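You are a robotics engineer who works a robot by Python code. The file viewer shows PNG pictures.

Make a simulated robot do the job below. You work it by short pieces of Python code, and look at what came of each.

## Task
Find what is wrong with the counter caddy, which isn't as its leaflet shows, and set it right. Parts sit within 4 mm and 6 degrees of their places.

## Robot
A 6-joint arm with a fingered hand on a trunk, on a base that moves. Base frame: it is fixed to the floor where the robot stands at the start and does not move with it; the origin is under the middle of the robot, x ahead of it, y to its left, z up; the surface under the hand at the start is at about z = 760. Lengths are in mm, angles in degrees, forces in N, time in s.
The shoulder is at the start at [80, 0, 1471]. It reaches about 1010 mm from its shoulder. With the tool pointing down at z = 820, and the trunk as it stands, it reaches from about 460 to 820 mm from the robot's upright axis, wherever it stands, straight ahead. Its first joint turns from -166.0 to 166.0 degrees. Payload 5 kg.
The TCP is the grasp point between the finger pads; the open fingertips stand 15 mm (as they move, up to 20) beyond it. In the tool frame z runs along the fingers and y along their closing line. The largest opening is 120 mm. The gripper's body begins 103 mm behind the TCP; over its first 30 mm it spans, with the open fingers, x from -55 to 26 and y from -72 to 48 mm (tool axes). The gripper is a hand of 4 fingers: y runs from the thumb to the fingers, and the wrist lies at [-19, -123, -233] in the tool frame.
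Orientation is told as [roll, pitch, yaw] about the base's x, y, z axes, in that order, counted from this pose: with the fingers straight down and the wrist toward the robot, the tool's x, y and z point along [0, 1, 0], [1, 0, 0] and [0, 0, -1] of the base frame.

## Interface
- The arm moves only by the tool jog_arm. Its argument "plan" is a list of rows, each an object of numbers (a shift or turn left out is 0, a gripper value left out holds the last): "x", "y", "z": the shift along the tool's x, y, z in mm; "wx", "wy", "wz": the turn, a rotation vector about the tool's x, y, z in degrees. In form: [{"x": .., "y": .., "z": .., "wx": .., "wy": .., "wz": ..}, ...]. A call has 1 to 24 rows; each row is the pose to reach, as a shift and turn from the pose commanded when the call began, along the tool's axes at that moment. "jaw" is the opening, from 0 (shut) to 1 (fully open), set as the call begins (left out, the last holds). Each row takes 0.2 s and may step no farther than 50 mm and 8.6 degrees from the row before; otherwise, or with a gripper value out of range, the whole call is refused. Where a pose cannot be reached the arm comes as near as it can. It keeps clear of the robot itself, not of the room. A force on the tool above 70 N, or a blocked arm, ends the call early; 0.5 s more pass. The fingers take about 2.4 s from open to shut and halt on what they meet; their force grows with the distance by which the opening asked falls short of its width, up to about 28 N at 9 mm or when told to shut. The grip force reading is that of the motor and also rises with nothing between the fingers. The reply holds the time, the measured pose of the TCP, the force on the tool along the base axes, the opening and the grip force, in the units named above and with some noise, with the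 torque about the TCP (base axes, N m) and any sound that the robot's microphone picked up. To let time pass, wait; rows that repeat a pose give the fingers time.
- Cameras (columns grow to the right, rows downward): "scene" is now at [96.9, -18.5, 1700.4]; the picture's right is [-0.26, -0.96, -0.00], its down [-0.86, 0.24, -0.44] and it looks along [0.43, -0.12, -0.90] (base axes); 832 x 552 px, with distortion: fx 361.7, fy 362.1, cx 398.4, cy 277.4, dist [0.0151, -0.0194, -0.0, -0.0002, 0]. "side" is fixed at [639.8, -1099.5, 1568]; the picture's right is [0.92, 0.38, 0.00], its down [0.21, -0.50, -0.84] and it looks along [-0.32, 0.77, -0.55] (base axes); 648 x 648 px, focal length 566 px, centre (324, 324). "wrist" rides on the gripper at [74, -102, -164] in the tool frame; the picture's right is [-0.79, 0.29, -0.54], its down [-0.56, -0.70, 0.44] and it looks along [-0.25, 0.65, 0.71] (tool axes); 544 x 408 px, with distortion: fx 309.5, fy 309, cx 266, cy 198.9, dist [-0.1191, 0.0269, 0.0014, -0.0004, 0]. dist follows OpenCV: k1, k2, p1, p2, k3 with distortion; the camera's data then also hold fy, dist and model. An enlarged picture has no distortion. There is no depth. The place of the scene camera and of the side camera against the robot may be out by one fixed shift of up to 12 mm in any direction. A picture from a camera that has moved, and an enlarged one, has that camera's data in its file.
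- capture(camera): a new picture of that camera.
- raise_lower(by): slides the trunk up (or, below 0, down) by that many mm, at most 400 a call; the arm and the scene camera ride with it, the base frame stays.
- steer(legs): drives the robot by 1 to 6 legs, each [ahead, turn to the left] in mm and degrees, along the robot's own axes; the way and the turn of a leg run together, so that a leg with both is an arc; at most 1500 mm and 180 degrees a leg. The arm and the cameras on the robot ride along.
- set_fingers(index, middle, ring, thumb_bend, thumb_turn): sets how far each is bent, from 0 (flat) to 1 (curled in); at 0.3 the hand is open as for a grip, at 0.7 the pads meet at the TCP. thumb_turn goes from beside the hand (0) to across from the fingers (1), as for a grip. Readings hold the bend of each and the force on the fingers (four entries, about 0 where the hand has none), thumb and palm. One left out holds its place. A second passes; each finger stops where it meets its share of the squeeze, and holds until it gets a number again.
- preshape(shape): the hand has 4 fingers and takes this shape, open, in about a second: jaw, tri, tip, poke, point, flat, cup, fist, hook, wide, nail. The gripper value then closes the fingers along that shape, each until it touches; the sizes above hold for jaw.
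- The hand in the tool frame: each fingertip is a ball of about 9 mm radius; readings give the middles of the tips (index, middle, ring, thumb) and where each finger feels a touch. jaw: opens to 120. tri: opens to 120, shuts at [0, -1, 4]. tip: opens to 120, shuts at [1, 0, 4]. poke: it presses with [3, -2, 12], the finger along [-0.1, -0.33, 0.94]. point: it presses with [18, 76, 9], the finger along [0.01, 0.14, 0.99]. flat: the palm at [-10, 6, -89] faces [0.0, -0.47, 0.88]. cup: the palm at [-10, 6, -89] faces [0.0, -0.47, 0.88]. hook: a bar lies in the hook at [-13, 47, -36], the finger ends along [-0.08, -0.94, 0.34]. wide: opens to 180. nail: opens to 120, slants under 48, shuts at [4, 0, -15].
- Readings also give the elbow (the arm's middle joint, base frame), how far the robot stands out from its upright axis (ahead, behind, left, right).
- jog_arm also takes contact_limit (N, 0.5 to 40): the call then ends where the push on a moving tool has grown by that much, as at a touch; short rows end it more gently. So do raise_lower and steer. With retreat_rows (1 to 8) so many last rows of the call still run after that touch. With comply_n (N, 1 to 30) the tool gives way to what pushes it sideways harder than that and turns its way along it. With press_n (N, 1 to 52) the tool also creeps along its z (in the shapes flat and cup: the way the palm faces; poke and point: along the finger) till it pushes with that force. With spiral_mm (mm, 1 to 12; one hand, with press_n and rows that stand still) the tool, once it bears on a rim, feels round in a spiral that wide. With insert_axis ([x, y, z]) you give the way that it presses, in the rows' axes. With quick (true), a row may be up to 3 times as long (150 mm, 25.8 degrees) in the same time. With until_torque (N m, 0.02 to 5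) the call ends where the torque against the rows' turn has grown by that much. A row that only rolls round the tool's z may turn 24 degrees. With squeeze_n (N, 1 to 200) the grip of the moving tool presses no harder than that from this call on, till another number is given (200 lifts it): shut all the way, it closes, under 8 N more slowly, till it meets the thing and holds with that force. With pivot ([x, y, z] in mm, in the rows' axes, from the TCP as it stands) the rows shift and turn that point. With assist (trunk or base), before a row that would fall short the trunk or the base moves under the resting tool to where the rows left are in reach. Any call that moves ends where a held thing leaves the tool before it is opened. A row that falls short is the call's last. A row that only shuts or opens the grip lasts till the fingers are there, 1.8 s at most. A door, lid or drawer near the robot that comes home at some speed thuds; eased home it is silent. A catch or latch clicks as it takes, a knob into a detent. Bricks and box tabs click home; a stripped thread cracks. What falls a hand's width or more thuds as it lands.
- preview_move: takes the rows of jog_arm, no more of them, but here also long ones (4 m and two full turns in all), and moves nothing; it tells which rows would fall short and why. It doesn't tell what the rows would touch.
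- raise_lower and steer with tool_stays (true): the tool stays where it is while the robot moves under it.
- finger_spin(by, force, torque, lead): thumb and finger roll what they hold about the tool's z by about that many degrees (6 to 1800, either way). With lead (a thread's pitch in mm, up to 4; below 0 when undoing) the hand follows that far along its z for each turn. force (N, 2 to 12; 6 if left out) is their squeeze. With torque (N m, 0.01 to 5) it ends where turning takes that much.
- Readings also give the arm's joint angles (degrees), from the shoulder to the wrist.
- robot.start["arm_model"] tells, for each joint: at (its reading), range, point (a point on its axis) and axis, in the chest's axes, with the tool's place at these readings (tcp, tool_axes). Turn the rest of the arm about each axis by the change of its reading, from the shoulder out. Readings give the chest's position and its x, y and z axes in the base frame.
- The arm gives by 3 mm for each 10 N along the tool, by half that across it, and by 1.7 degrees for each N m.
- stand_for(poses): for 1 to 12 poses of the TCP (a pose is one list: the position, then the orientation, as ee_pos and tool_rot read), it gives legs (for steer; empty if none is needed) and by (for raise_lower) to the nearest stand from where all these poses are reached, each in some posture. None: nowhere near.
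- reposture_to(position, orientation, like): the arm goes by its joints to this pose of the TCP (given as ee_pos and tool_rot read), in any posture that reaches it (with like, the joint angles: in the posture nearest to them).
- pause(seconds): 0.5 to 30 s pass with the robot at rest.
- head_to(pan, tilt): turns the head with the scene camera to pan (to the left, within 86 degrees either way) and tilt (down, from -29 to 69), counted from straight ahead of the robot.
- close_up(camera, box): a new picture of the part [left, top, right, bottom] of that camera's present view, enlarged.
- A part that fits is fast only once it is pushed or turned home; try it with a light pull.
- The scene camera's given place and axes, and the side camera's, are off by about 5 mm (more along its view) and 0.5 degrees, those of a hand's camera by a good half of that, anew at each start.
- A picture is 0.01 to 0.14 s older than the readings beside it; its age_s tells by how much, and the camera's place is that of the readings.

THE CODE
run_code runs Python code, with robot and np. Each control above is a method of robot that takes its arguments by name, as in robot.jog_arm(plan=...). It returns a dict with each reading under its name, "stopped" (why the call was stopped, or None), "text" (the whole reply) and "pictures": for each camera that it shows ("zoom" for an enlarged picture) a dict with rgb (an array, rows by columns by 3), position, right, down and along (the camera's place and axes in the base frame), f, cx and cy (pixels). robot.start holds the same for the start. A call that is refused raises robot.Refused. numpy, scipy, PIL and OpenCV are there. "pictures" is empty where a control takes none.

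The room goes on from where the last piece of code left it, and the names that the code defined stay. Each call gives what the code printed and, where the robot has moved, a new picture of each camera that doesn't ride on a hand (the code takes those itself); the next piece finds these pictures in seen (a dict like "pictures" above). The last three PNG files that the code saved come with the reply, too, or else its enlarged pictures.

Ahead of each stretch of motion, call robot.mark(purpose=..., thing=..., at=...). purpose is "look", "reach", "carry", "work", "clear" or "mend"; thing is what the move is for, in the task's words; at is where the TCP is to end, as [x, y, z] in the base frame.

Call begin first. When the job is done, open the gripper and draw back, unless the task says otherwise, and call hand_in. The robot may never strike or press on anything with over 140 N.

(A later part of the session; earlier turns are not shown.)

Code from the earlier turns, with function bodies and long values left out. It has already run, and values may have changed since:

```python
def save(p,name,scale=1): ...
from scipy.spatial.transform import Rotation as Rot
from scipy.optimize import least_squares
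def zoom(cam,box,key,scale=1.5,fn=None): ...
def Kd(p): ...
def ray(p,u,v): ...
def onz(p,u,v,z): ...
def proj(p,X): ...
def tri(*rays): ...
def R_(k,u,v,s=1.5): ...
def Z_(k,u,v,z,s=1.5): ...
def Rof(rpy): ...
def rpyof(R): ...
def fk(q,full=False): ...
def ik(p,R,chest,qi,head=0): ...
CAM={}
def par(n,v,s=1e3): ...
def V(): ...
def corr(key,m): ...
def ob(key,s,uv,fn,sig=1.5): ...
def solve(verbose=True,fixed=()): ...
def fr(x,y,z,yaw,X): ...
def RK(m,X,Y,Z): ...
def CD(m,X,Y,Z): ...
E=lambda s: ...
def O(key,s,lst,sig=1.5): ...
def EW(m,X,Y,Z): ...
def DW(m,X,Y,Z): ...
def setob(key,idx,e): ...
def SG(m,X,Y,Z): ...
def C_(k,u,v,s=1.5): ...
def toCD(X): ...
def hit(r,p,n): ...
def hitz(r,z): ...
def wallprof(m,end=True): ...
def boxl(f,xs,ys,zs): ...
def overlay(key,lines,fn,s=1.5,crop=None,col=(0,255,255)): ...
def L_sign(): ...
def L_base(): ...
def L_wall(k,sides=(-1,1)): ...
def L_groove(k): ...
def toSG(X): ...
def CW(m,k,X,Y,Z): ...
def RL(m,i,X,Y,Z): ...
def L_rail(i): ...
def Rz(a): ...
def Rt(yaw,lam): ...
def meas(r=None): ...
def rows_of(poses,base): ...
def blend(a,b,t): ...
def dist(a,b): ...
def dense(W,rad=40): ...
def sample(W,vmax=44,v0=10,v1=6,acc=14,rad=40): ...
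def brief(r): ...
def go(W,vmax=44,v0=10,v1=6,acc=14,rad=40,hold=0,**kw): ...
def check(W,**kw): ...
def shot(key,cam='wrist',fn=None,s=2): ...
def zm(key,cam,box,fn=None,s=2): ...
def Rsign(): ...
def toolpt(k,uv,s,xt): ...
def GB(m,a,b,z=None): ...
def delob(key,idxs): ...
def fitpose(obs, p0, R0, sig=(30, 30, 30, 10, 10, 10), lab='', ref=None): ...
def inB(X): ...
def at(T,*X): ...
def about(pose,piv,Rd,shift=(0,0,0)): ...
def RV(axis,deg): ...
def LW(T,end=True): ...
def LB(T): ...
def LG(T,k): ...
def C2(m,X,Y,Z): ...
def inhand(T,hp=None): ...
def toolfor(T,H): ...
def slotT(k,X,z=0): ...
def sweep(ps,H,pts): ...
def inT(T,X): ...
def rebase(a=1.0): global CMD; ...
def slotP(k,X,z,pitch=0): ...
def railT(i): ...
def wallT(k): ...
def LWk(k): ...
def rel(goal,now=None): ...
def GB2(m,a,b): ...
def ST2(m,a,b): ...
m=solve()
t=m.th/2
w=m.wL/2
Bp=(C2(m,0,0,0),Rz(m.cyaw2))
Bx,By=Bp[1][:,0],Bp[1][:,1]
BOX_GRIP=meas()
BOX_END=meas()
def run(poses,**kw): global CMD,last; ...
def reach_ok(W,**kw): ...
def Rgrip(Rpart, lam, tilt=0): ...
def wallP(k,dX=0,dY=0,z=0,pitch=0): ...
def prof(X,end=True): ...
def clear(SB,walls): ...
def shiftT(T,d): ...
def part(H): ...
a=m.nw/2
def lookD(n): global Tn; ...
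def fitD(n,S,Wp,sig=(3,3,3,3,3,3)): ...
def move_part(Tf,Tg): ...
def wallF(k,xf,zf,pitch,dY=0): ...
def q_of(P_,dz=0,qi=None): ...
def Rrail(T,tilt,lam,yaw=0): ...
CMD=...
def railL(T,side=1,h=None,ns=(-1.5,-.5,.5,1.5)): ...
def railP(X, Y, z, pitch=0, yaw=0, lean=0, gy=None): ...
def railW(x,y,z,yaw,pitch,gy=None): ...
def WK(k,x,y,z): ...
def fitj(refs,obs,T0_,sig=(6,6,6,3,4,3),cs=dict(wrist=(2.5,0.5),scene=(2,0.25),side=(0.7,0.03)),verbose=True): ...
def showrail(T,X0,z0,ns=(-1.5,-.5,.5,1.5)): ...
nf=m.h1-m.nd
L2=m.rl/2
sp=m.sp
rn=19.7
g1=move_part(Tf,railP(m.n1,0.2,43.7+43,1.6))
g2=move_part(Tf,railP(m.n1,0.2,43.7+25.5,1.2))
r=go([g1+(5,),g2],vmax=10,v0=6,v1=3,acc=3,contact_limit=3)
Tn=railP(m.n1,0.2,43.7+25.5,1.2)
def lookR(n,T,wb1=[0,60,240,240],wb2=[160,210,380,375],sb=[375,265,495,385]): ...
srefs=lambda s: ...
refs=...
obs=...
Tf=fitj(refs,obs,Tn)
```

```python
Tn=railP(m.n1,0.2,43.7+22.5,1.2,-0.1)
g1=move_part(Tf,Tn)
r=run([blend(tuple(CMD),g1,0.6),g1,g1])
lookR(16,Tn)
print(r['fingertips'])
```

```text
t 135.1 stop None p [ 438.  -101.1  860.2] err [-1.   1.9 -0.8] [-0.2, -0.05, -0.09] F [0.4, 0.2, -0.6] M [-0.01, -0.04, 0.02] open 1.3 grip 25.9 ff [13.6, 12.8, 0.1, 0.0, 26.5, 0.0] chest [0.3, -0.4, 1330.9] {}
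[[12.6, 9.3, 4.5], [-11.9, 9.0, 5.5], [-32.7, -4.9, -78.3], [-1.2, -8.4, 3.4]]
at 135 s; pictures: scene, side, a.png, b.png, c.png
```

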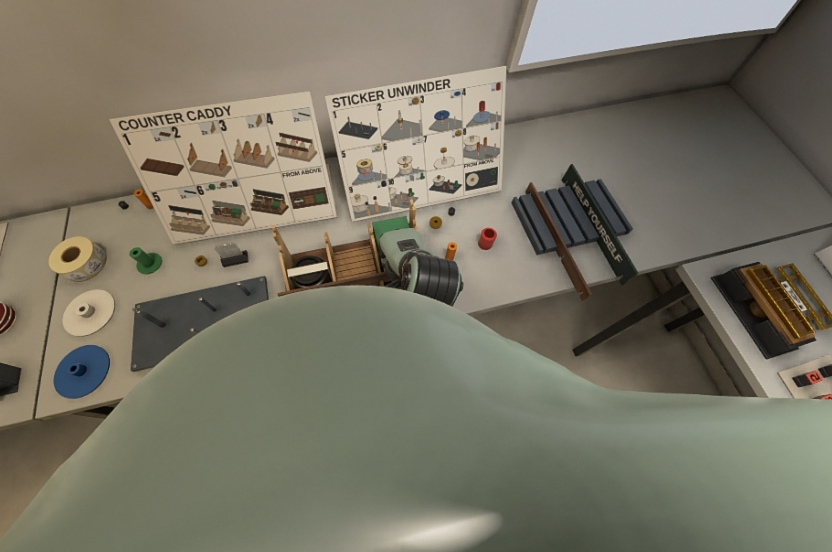

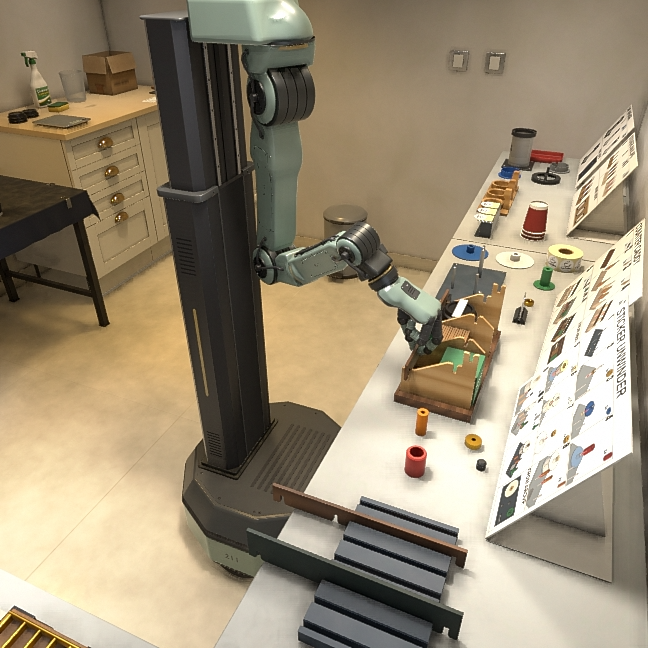

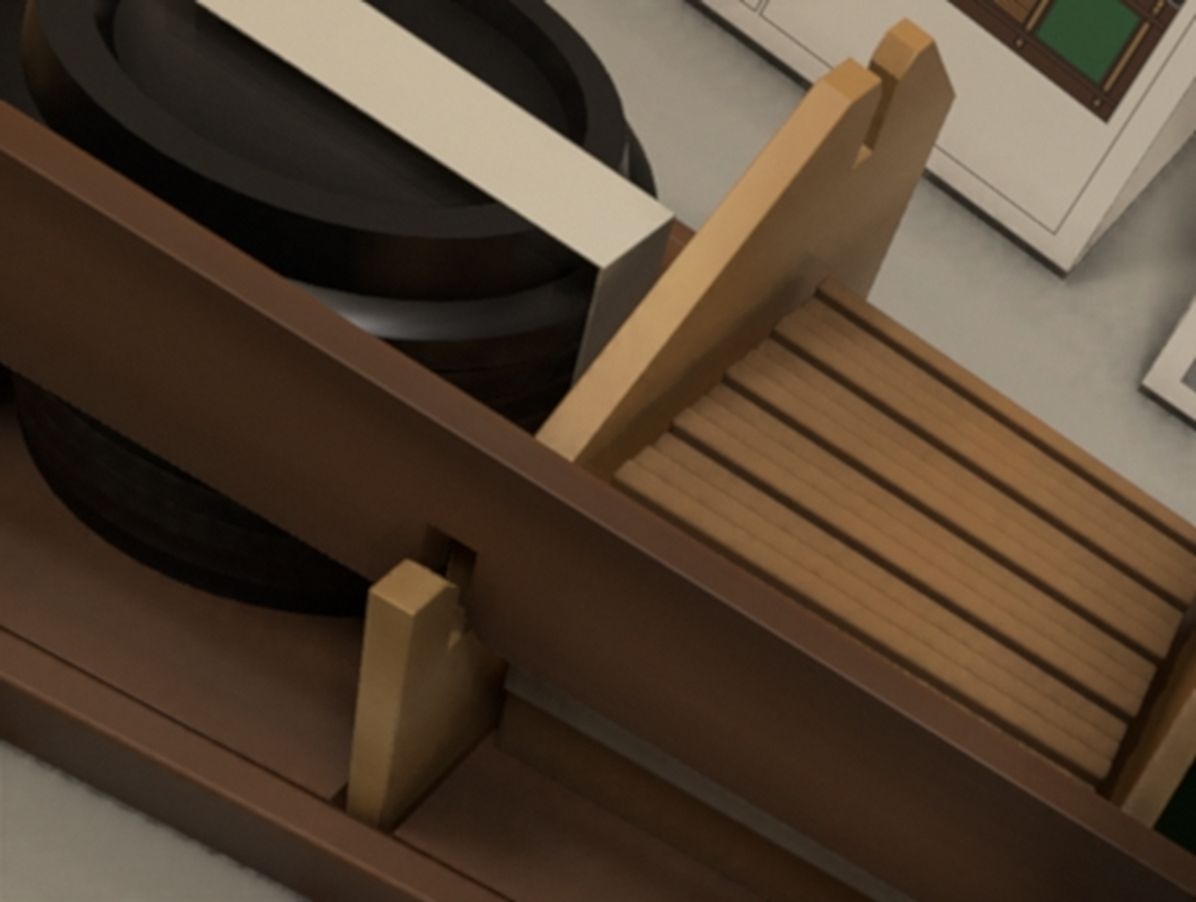

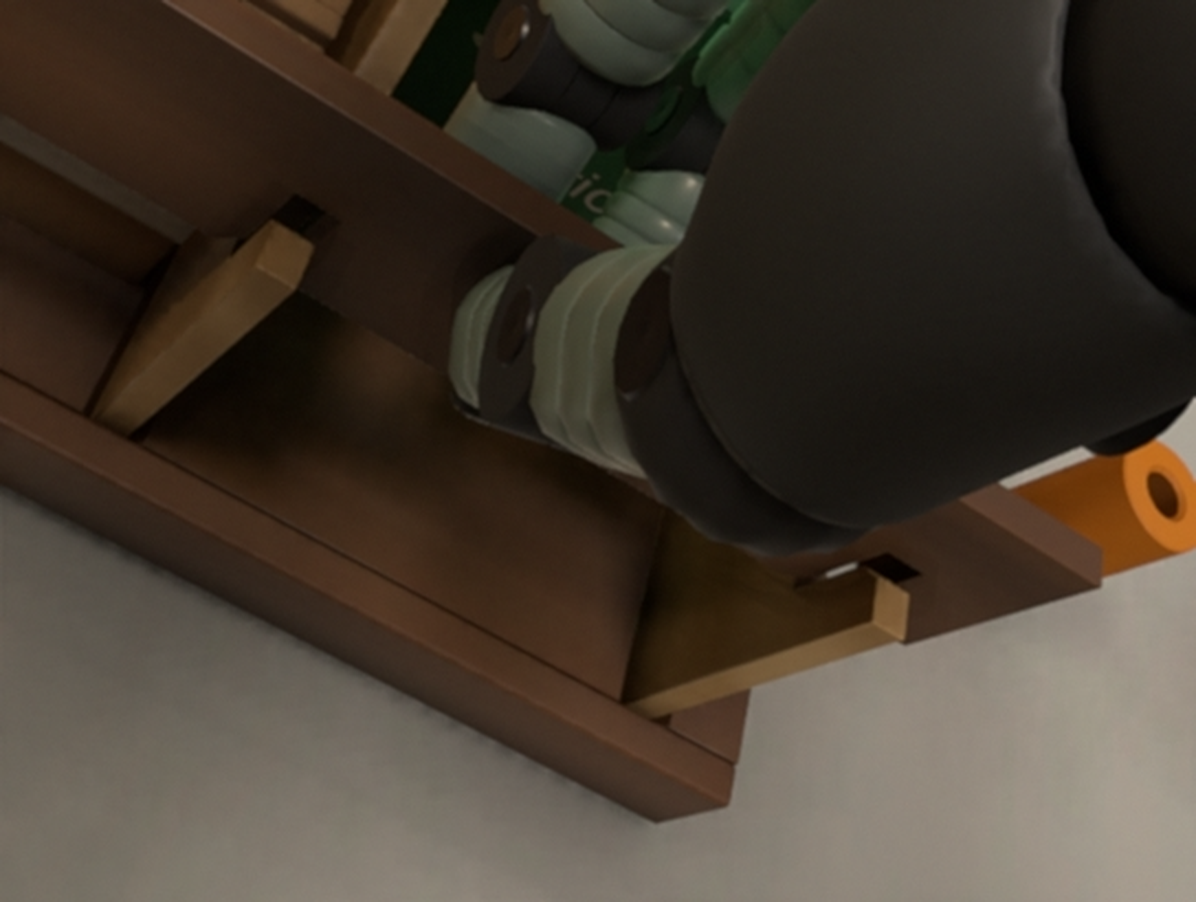

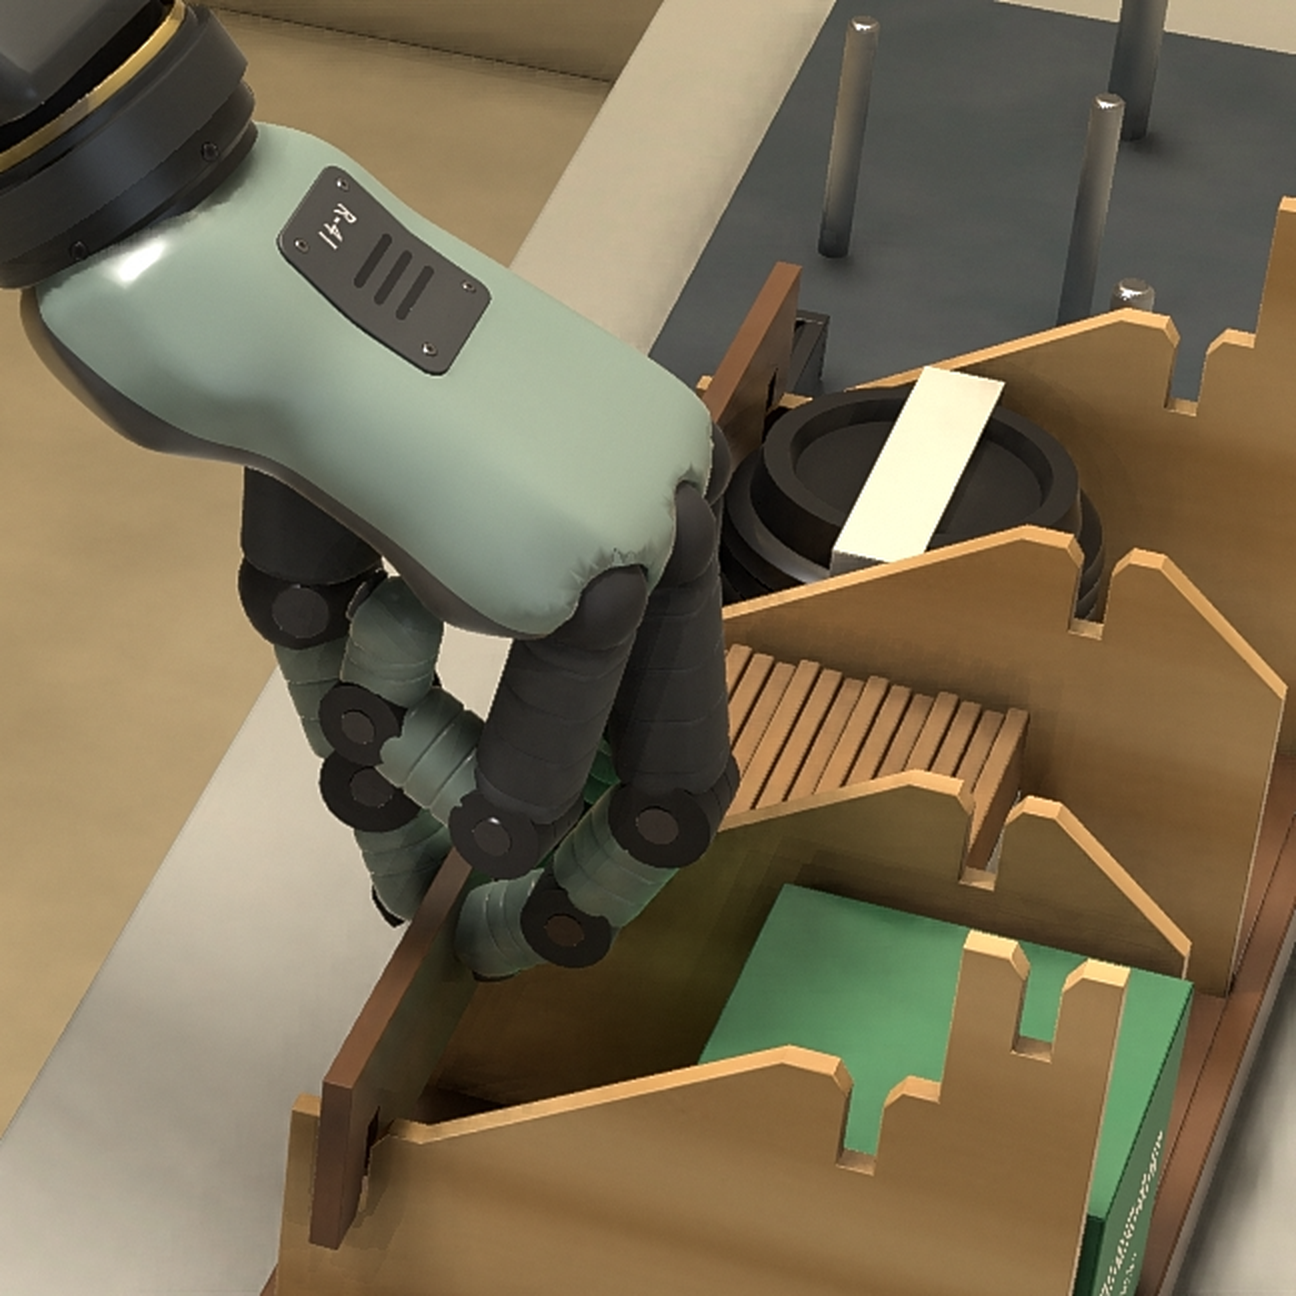

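```python
refs=[('w16a',(370,590),WK(1,-w,t,m.h1)),('w16a',(413,613),WK(1,-w,-t,m.h1)),('w16a',(954,96),WK(1,w,-t,m.hb)),('w16a',(906,18),WK(1,m.xt,t,m.h2)),('w16a',(933,40),WK(1,m.xt,-t,m.h2)),
('w16b',(254,264),WK(2,-w,t,m.h1)),('w16b',(294,290),WK(2,-w,-t,m.h1)),('w16b',(871,623),WK(3,-w,t,m.h1)),('w16b',(904,641),WK(3,-w,-t,m.h1)),
('w16b',(728,804),at(Bp,-m.bD/2,-m.bL/2,m.bH)),('w16b',(658,822),at(Bp,-m.bD/2,-m.bL/2,0))]+srefs('s16')
obs=[('w16a',(429,522),(-t,.5*sp+a,rn)),('w16a',(477,551),(-t,.5*sp-a,rn)),('w16b',(296,194),(-t,-.5*sp+a,rn)),('w16b',(339,221),(-t,-.5*sp-a,rn)),('w16b',(887,552),(-t,-1.5*sp+a,rn)),('w16b',(922,573),(-t,-1.5*sp-a,rn)),
('w16b',(1101,587),(-t,-L2,m.rh)),('w16b',(1102,548),(t,-L2,m.rh)),('w16b',(906,645),(-t,-L2,0)),
('s16',(324,1083),(-t,-L2,m.rh)),('s16',(351,1089),(t,-L2,m.rh)),('s16',(309,1241),(-t,-L2,0)),('s16',(336,1248),(t,-L2,0)),('s16',(778,262),(-t,L2,m.rh)),('s16',(802,266),(t,L2,m.rh))]
Tf=fitj(refs,obs,Tn)
showrail(Tf,m.n1,43.7)
```

```text
ref res [0.3, 0.7, 0.3, 0.5, 0.5, 0.8, 0.6, 0.8, 0.7, 0.6, 1.1, 0.8, 1.4, 0.7, 1.5, 0.9, 0.8, 0.9, 1.5, 2.1]
obs res [0.1, 0.5, 0.7, 0.5, 0.2, 0.3, 0.2, 0.5, 0.5, 1.3, 0.8, 0.6, 1.0, 0.5, 0.3]
sd [0.23, 0.18, 0.21, 0.07, 0.38, 0.06]
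lean 0.35 pitch 0.87 yaw -0.14
 k=3 notch mouth [-0.3 -0.2 21.1] ceiling [-0.2 -0.5 21.1]
 k=2 notch mouth [-0.1 -0.2 22.6] ceiling [ 0.1 -0.5 22.6]
 k=1 notch mouth [ 0.2 -0.2 24.2] ceiling [ 0.3 -0.5 24.2]
 k=0 notch mouth [ 0.4 -0.2 25.7] ceiling [ 0.6 -0.5 25.7]
at 135 s; pictures: none, as the robot has not moved
```

```python
g1=move_part(Tf,railP(m.n1,0.1,43.7+12,0.7,-0.05)); g2=move_part(Tf,railP(m.n1,0.1,43.7-0.5,0.1,-0.05))
r=go([g1+(3,),g2],vmax=3.0,v0=2.5,v1=1.5,acc=1,contact_limit=5)
Tn=railP(m.n1,0,43.7,0)
lookR(17,Tn)
print(r['text'])
```

```text
t 137.3 stop None p [ 437.2 -101.5  838.3] err [-1.8  0.8 -0. ] [-0.04, -0.11, -0.32] F [0.3, -1.2, -0.4] M [-0.04, -0.01, -0.05] open 0.6 grip 26.0 ff [15.5, 12.5, 0.0, 0.0, 27.6, 0.1] chest [0.4, -0.5, 1330.9] {}
time: 137.3
ee_pos: [437.2, -101.5, 838.3]
tool_rot: [1.3, -4.0, -2.8]
wrist_force: [0.3, -1.2, -0.4]
moment: [-0.04, -0.01, -0.05]
opening: 0.6
grasp_force: 26.0
shape: tri
bend: [0.7, 0.7, 1.0, 0.7, 1.0]
finger forces: [15.5, 12.5, 0.0, 0.0, 27.6, 0.1]
fingertips: [[12.6, 9.3, 4.5], [-11.9, 9.0, 5.5], [-32.7, -4.9, -78.3], [-1.6, -10.4, 3.2]]
touch: [[11.8, 3.3, 3.1], [-13.5, 2.2, 3.8], -, [-1.4, -2.6, 4.2]]
joint angles: [28.7, -14.7, 0.0, 134.2, 17.8, -82.3, -22.0]
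elbow: [22.7, 32.0, 923.8]
joints allow a turn about the tool's z of: [10.0, -60.0]
trunk travel left (down, up): [-610.0, 230.0]
robot x, y, heading: [-4.5, 0.4, 0.3]
stands out: [494.0, 296.0, 338.0, 338.0]
chest position: [0.4, -0.5, 1330.9]
chest axes: [[1.0, 0.0, -0.0001], [0.0, 1.0, 0.0], [0.0001, 0.0, 1.0]]
head pan, tilt: [-15.4, 63.6]
at 137 s; pictures: scene, side, a.png, b.png, c.png
```

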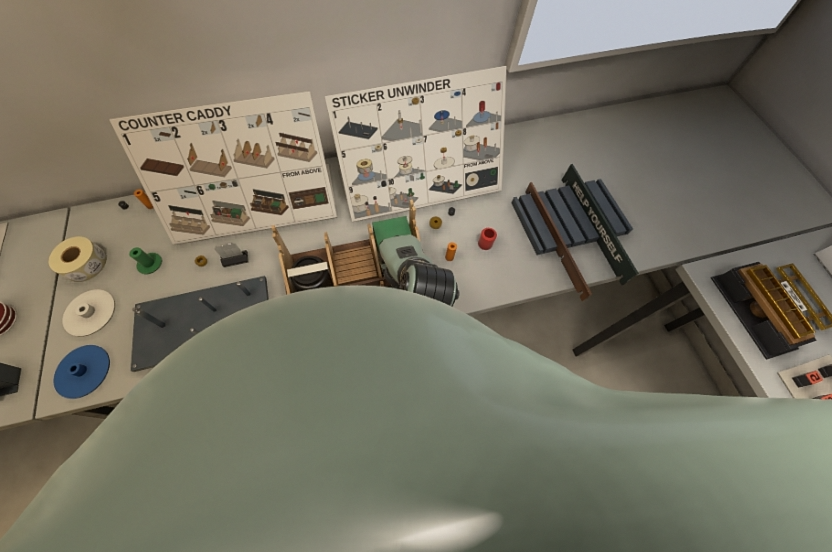

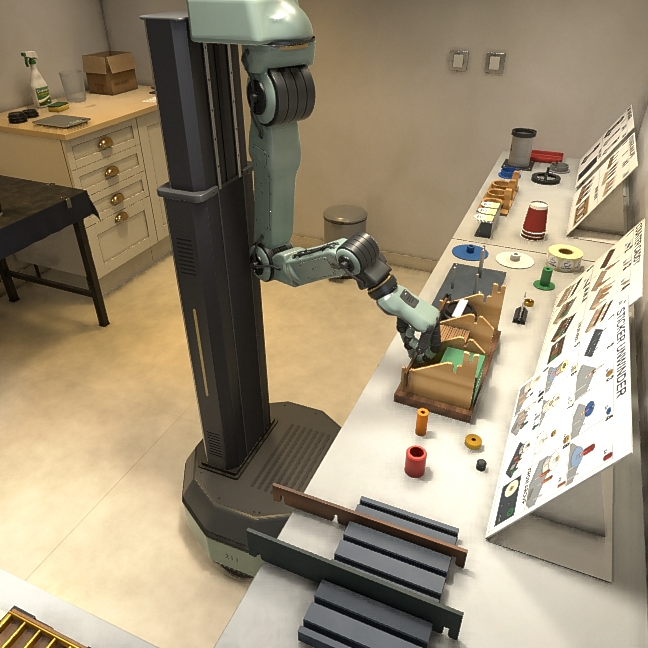

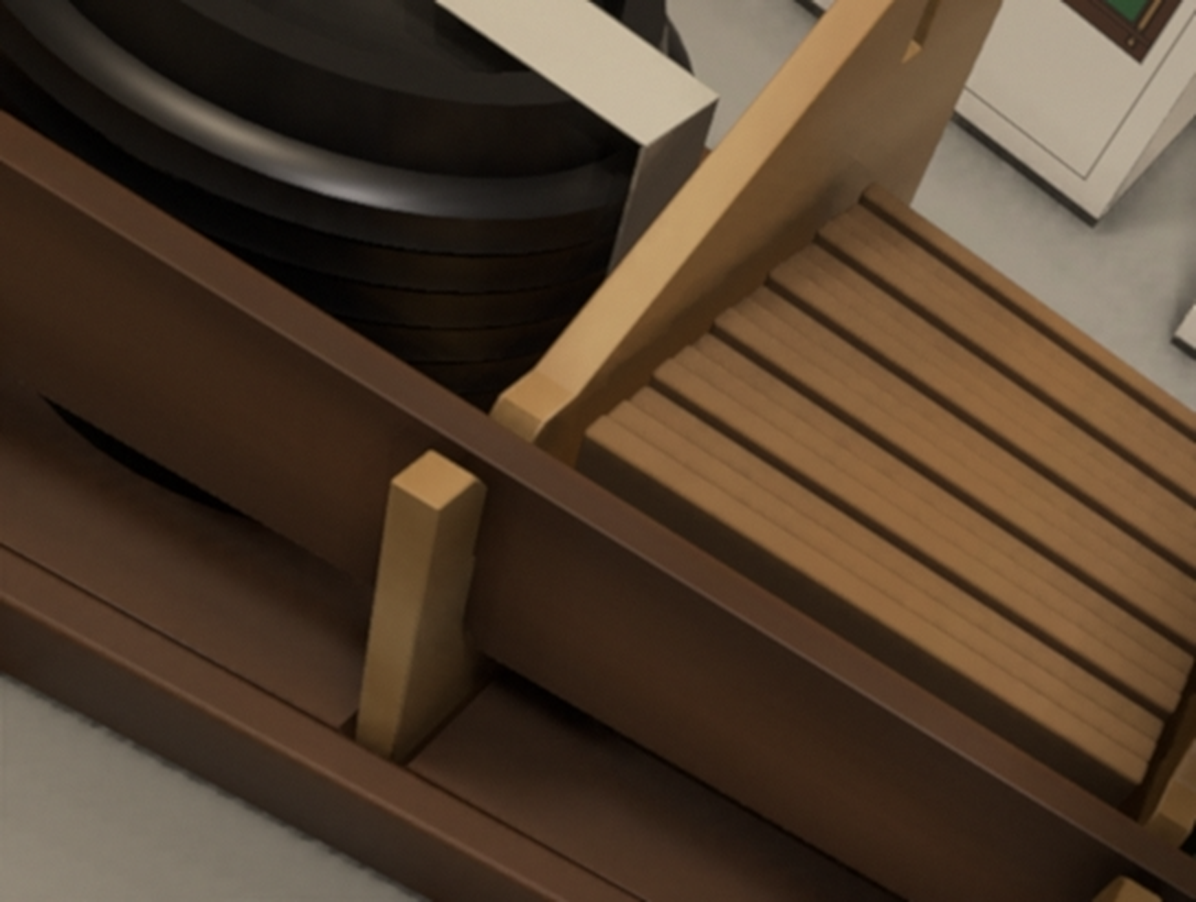

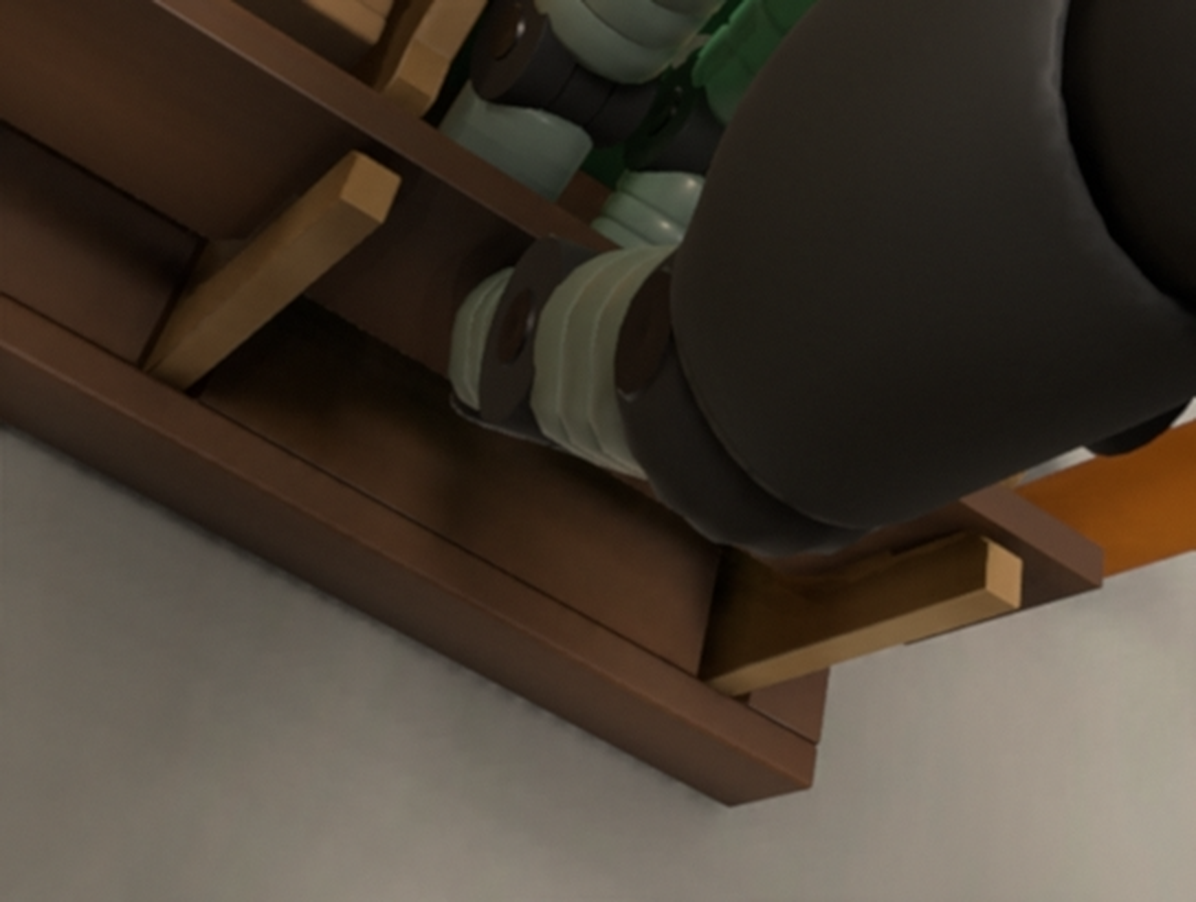

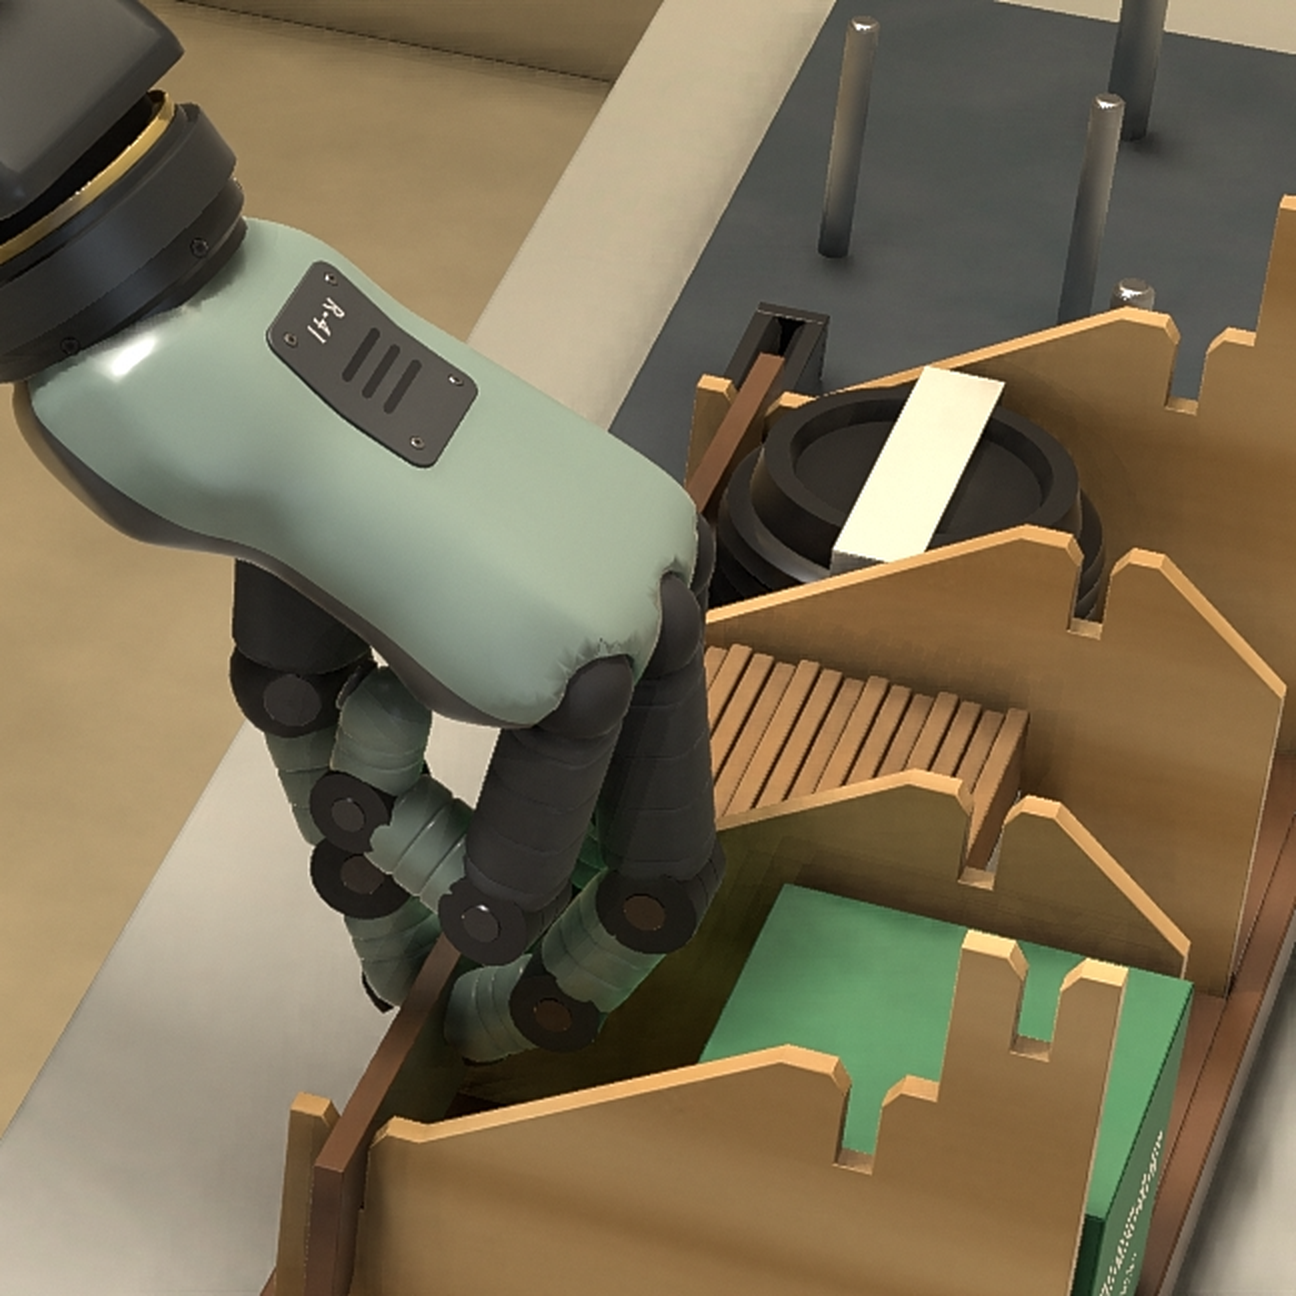

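```python
crefs=lambda c:[(c,(66,238),WK(0,w,t,m.h3)),(c,(91,233),WK(0,w,-t,m.h3)),(c,(1364,92),WK(3,m.xt,t,m.h3)),(c,(1391,87),WK(3,m.xt,-t,m.h3)),(c,(549,298),WK(1,w,t,m.hb)),(c,(573,294),WK(1,w,-t,m.hb)),
(c,(947,222),WK(2,w,t,m.hb)),(c,(970,218),WK(2,w,-t,m.hb)),(c,(1070,777),WK(2,-w,t,m.h1)),(c,(1094,773),WK(2,-w,-t,m.h1)),(c,(1479,690),WK(3,-w,t,m.h1)),(c,(1503,685),WK(3,-w,-t,m.h1))]
hb=40.55
obs=[('c13',(989,208),(hb,hb,0)),('c13',(1305,147),(hb,-hb,0)),('c13',(1380,414),(-hb,-hb,0)),('c13',(1057,478),(-hb,hb,0)),('s14',(786,884),(-hb,hb,0)),('s14',(1193,982),(hb,hb,0)),('s14',(1104,1217),(hb,-hb,0))]
Tb=fitj(crefs('c13')+srefs('s14'),obs,(at(Bp,37,-99.3,96.3),Bp[1]),sig=(5,5,2,0.2,0.2,3))
print(inB(Tb[0]),Rot.from_matrix(Bp[1].T@Tb[1]).as_euler('xyz',degrees=True))
print(inB(BOX_GRIP[0]),inB(BOX_END[0]))
Rb=RV(By,3.5)@Bp[1]@Rt(0,-3)
bx=inB(Tb[0])[0]
BG=(at(Bp,bx+1.0,-86,95.2),Rb)
W1=[(CMD[0]+np.array([0,0,44.]),CMD[1])]
W2=[(at(Bp,-20,-85,128),Rb,25),(BG[0]+np.array([0,0,24.]),Rb)]
print(reach_ok(W1+W2+[BG,(at(Bp,-13.3,-86,96),Rb),(at(Bp,-13.3,-86,150),Rb)]))
```

```text
ref res [0.2, 0.2, 2.3, 1.3, 0.5, 0.7, 0.7, 1.2, 1.0, 1.5, 1.1, 0.6, 0.9, 1.5, 0.7, 1.6, 0.9, 0.8, 0.9, 1.5, 2.1]
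obs res [0.9, 0.4, 0.8, 1.7, 1.3, 0.5, 0.9]
sd [0.19, 0.29, 0.29, 0.17, 0.17, 0.18]
[ 37.  -99.3  97. ] [-0.1 -0.1 -0.2]
[-13.7 -83.9  95.3] [ 37.2 -84.4  95.1]
9 rows: every row is in reach
True
at 137 s; pictures: scene, side
```

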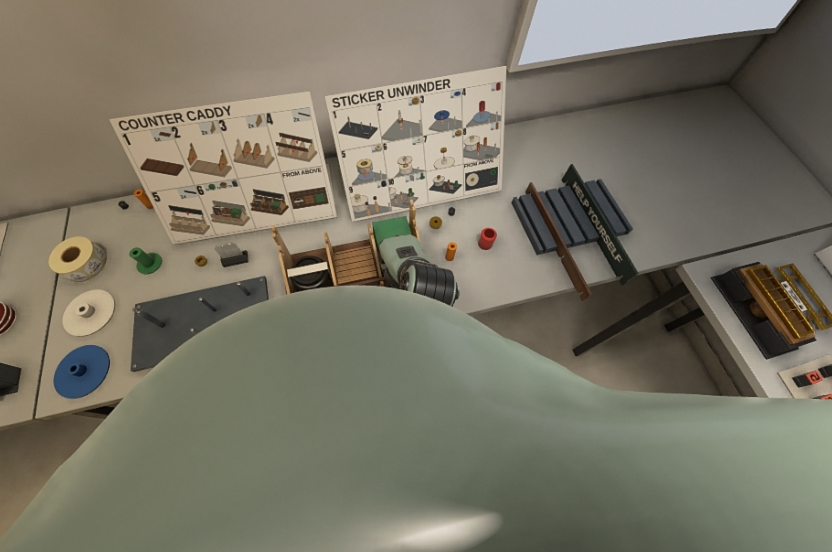

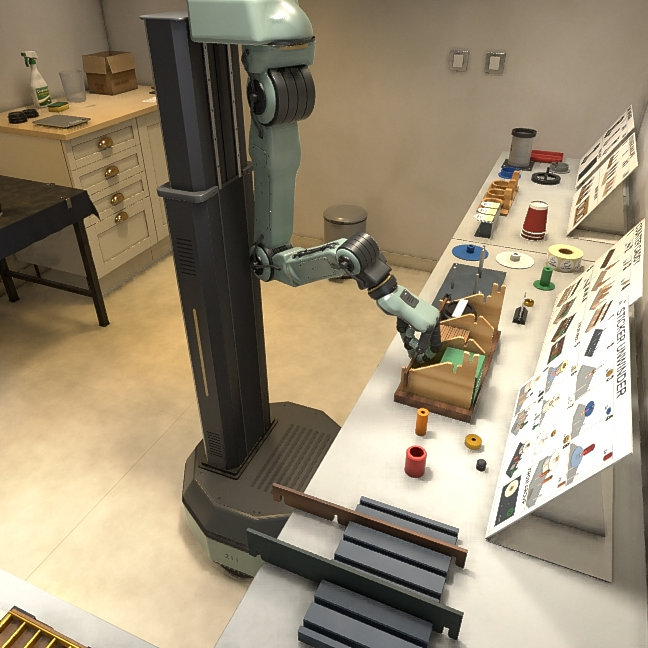

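```python
robot.mark(purpose='clear',thing='front rail of the counter caddy',at=W1[0][0].tolist())
ps=[tuple(CMD)]*2+sample([tuple(CMD)]+W1,20,6,14,7,10)
r=run(ps,jaw=0.14)
rebase(0.6)
robot.mark(purpose='reach',thing='sugar box in the counter caddy',at=BG[0].tolist())
W2=[(at(Bp,-20,-85,129),Rb,25),(BG[0]+np.array([0,0,27.]),Rb)]
r=go(W2,vmax=17,v0=10,v1=6,acc=6,jaw=0.8)
print(r['text'])
zm('w18','wrist',[0,60,440,390],'a.png',2.2)
zm('s18','side',[390,275,520,405],'b0.png',2)
overlay('s18',railL(railP(m.n1,0,43.7,0),1),'b.png',2)
p,R=meas()
print([inB(p+R@np.array(f)).round(1).tolist() for f in r['fingertips']])
```

```text
t 139.7 stop None p [ 438.3 -101.6  881.4] err [-0.7  0.7 -0.9] [-0.04, -0.11, -0.12] F [0.2, -0.5, -0.7] M [-0.02, 0.0, -0.01] open 16.2 grip 0.1 ff [0.0, 0.0, 0.0, 0.2, 0.1, 0.1] chest [0.3, -0.6, 1330.9] {}
t 141.8 stop None p [ 538.8 -110.5  883.1] err [-0.1  1.1 -0.9] [0.11, 0.2, 0.01] F [0.4, -0.3, -0.7] M [0.04, -0.03, -0.01] open 97.4 grip 0.1 ff [0.1, 0.0, 0.0, 0.1, 0.0, 0.0] chest [0.4, -0.5, 1330.9] {}
time: 141.8
ee_pos: [538.8, -110.5, 883.1]
tool_rot: [-2.9, 3.7, -2.1]
wrist_force: [0.4, -0.3, -0.7]
moment: [0.04, -0.03, -0.01]
opening: 97.4
grasp_force: 0.1
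shape: tri
bend: [0.38, 0.38, 0.95, 0.38, 0.99]
finger forces: [0.1, 0.0, 0.0, 0.1, 0.0, 0.0]
fingertips: [[11.9, 57.3, 5.2], [-10.5, 57.1, 5.2], [-32.4, -8.1, -66.0], [-0.4, -58.6, 3.9]]
joint angles: [18.1, 6.8, 0.0, 124.0, 6.4, -98.0, -14.2]
elbow: [163.7, -28.4, 932.2]
joints allow a turn about the tool's z of: [70.0, -50.0]
trunk travel left (down, up): [-610.0, 230.0]
robot x, y, heading: [-4.5, 0.4, 0.3]
stands out: [629.0, 296.0, 338.0, 338.0]
chest position: [0.4, -0.5, 1330.9]
chest axes: [[1.0, 0.0, 0.0], [0.0, 1.0, 0.0], [0.0, 0.0, 1.0]]
head pan, tilt: [-15.4, 63.6]
[[94.6, -73.3, 111.8], [94.5, -95.6, 113.0], [34.1, -113.9, 189.3], [-20.9, -85.5, 121.2]]
at 142 s; pictures: scene, side, a.png, b0.png, b.png
```

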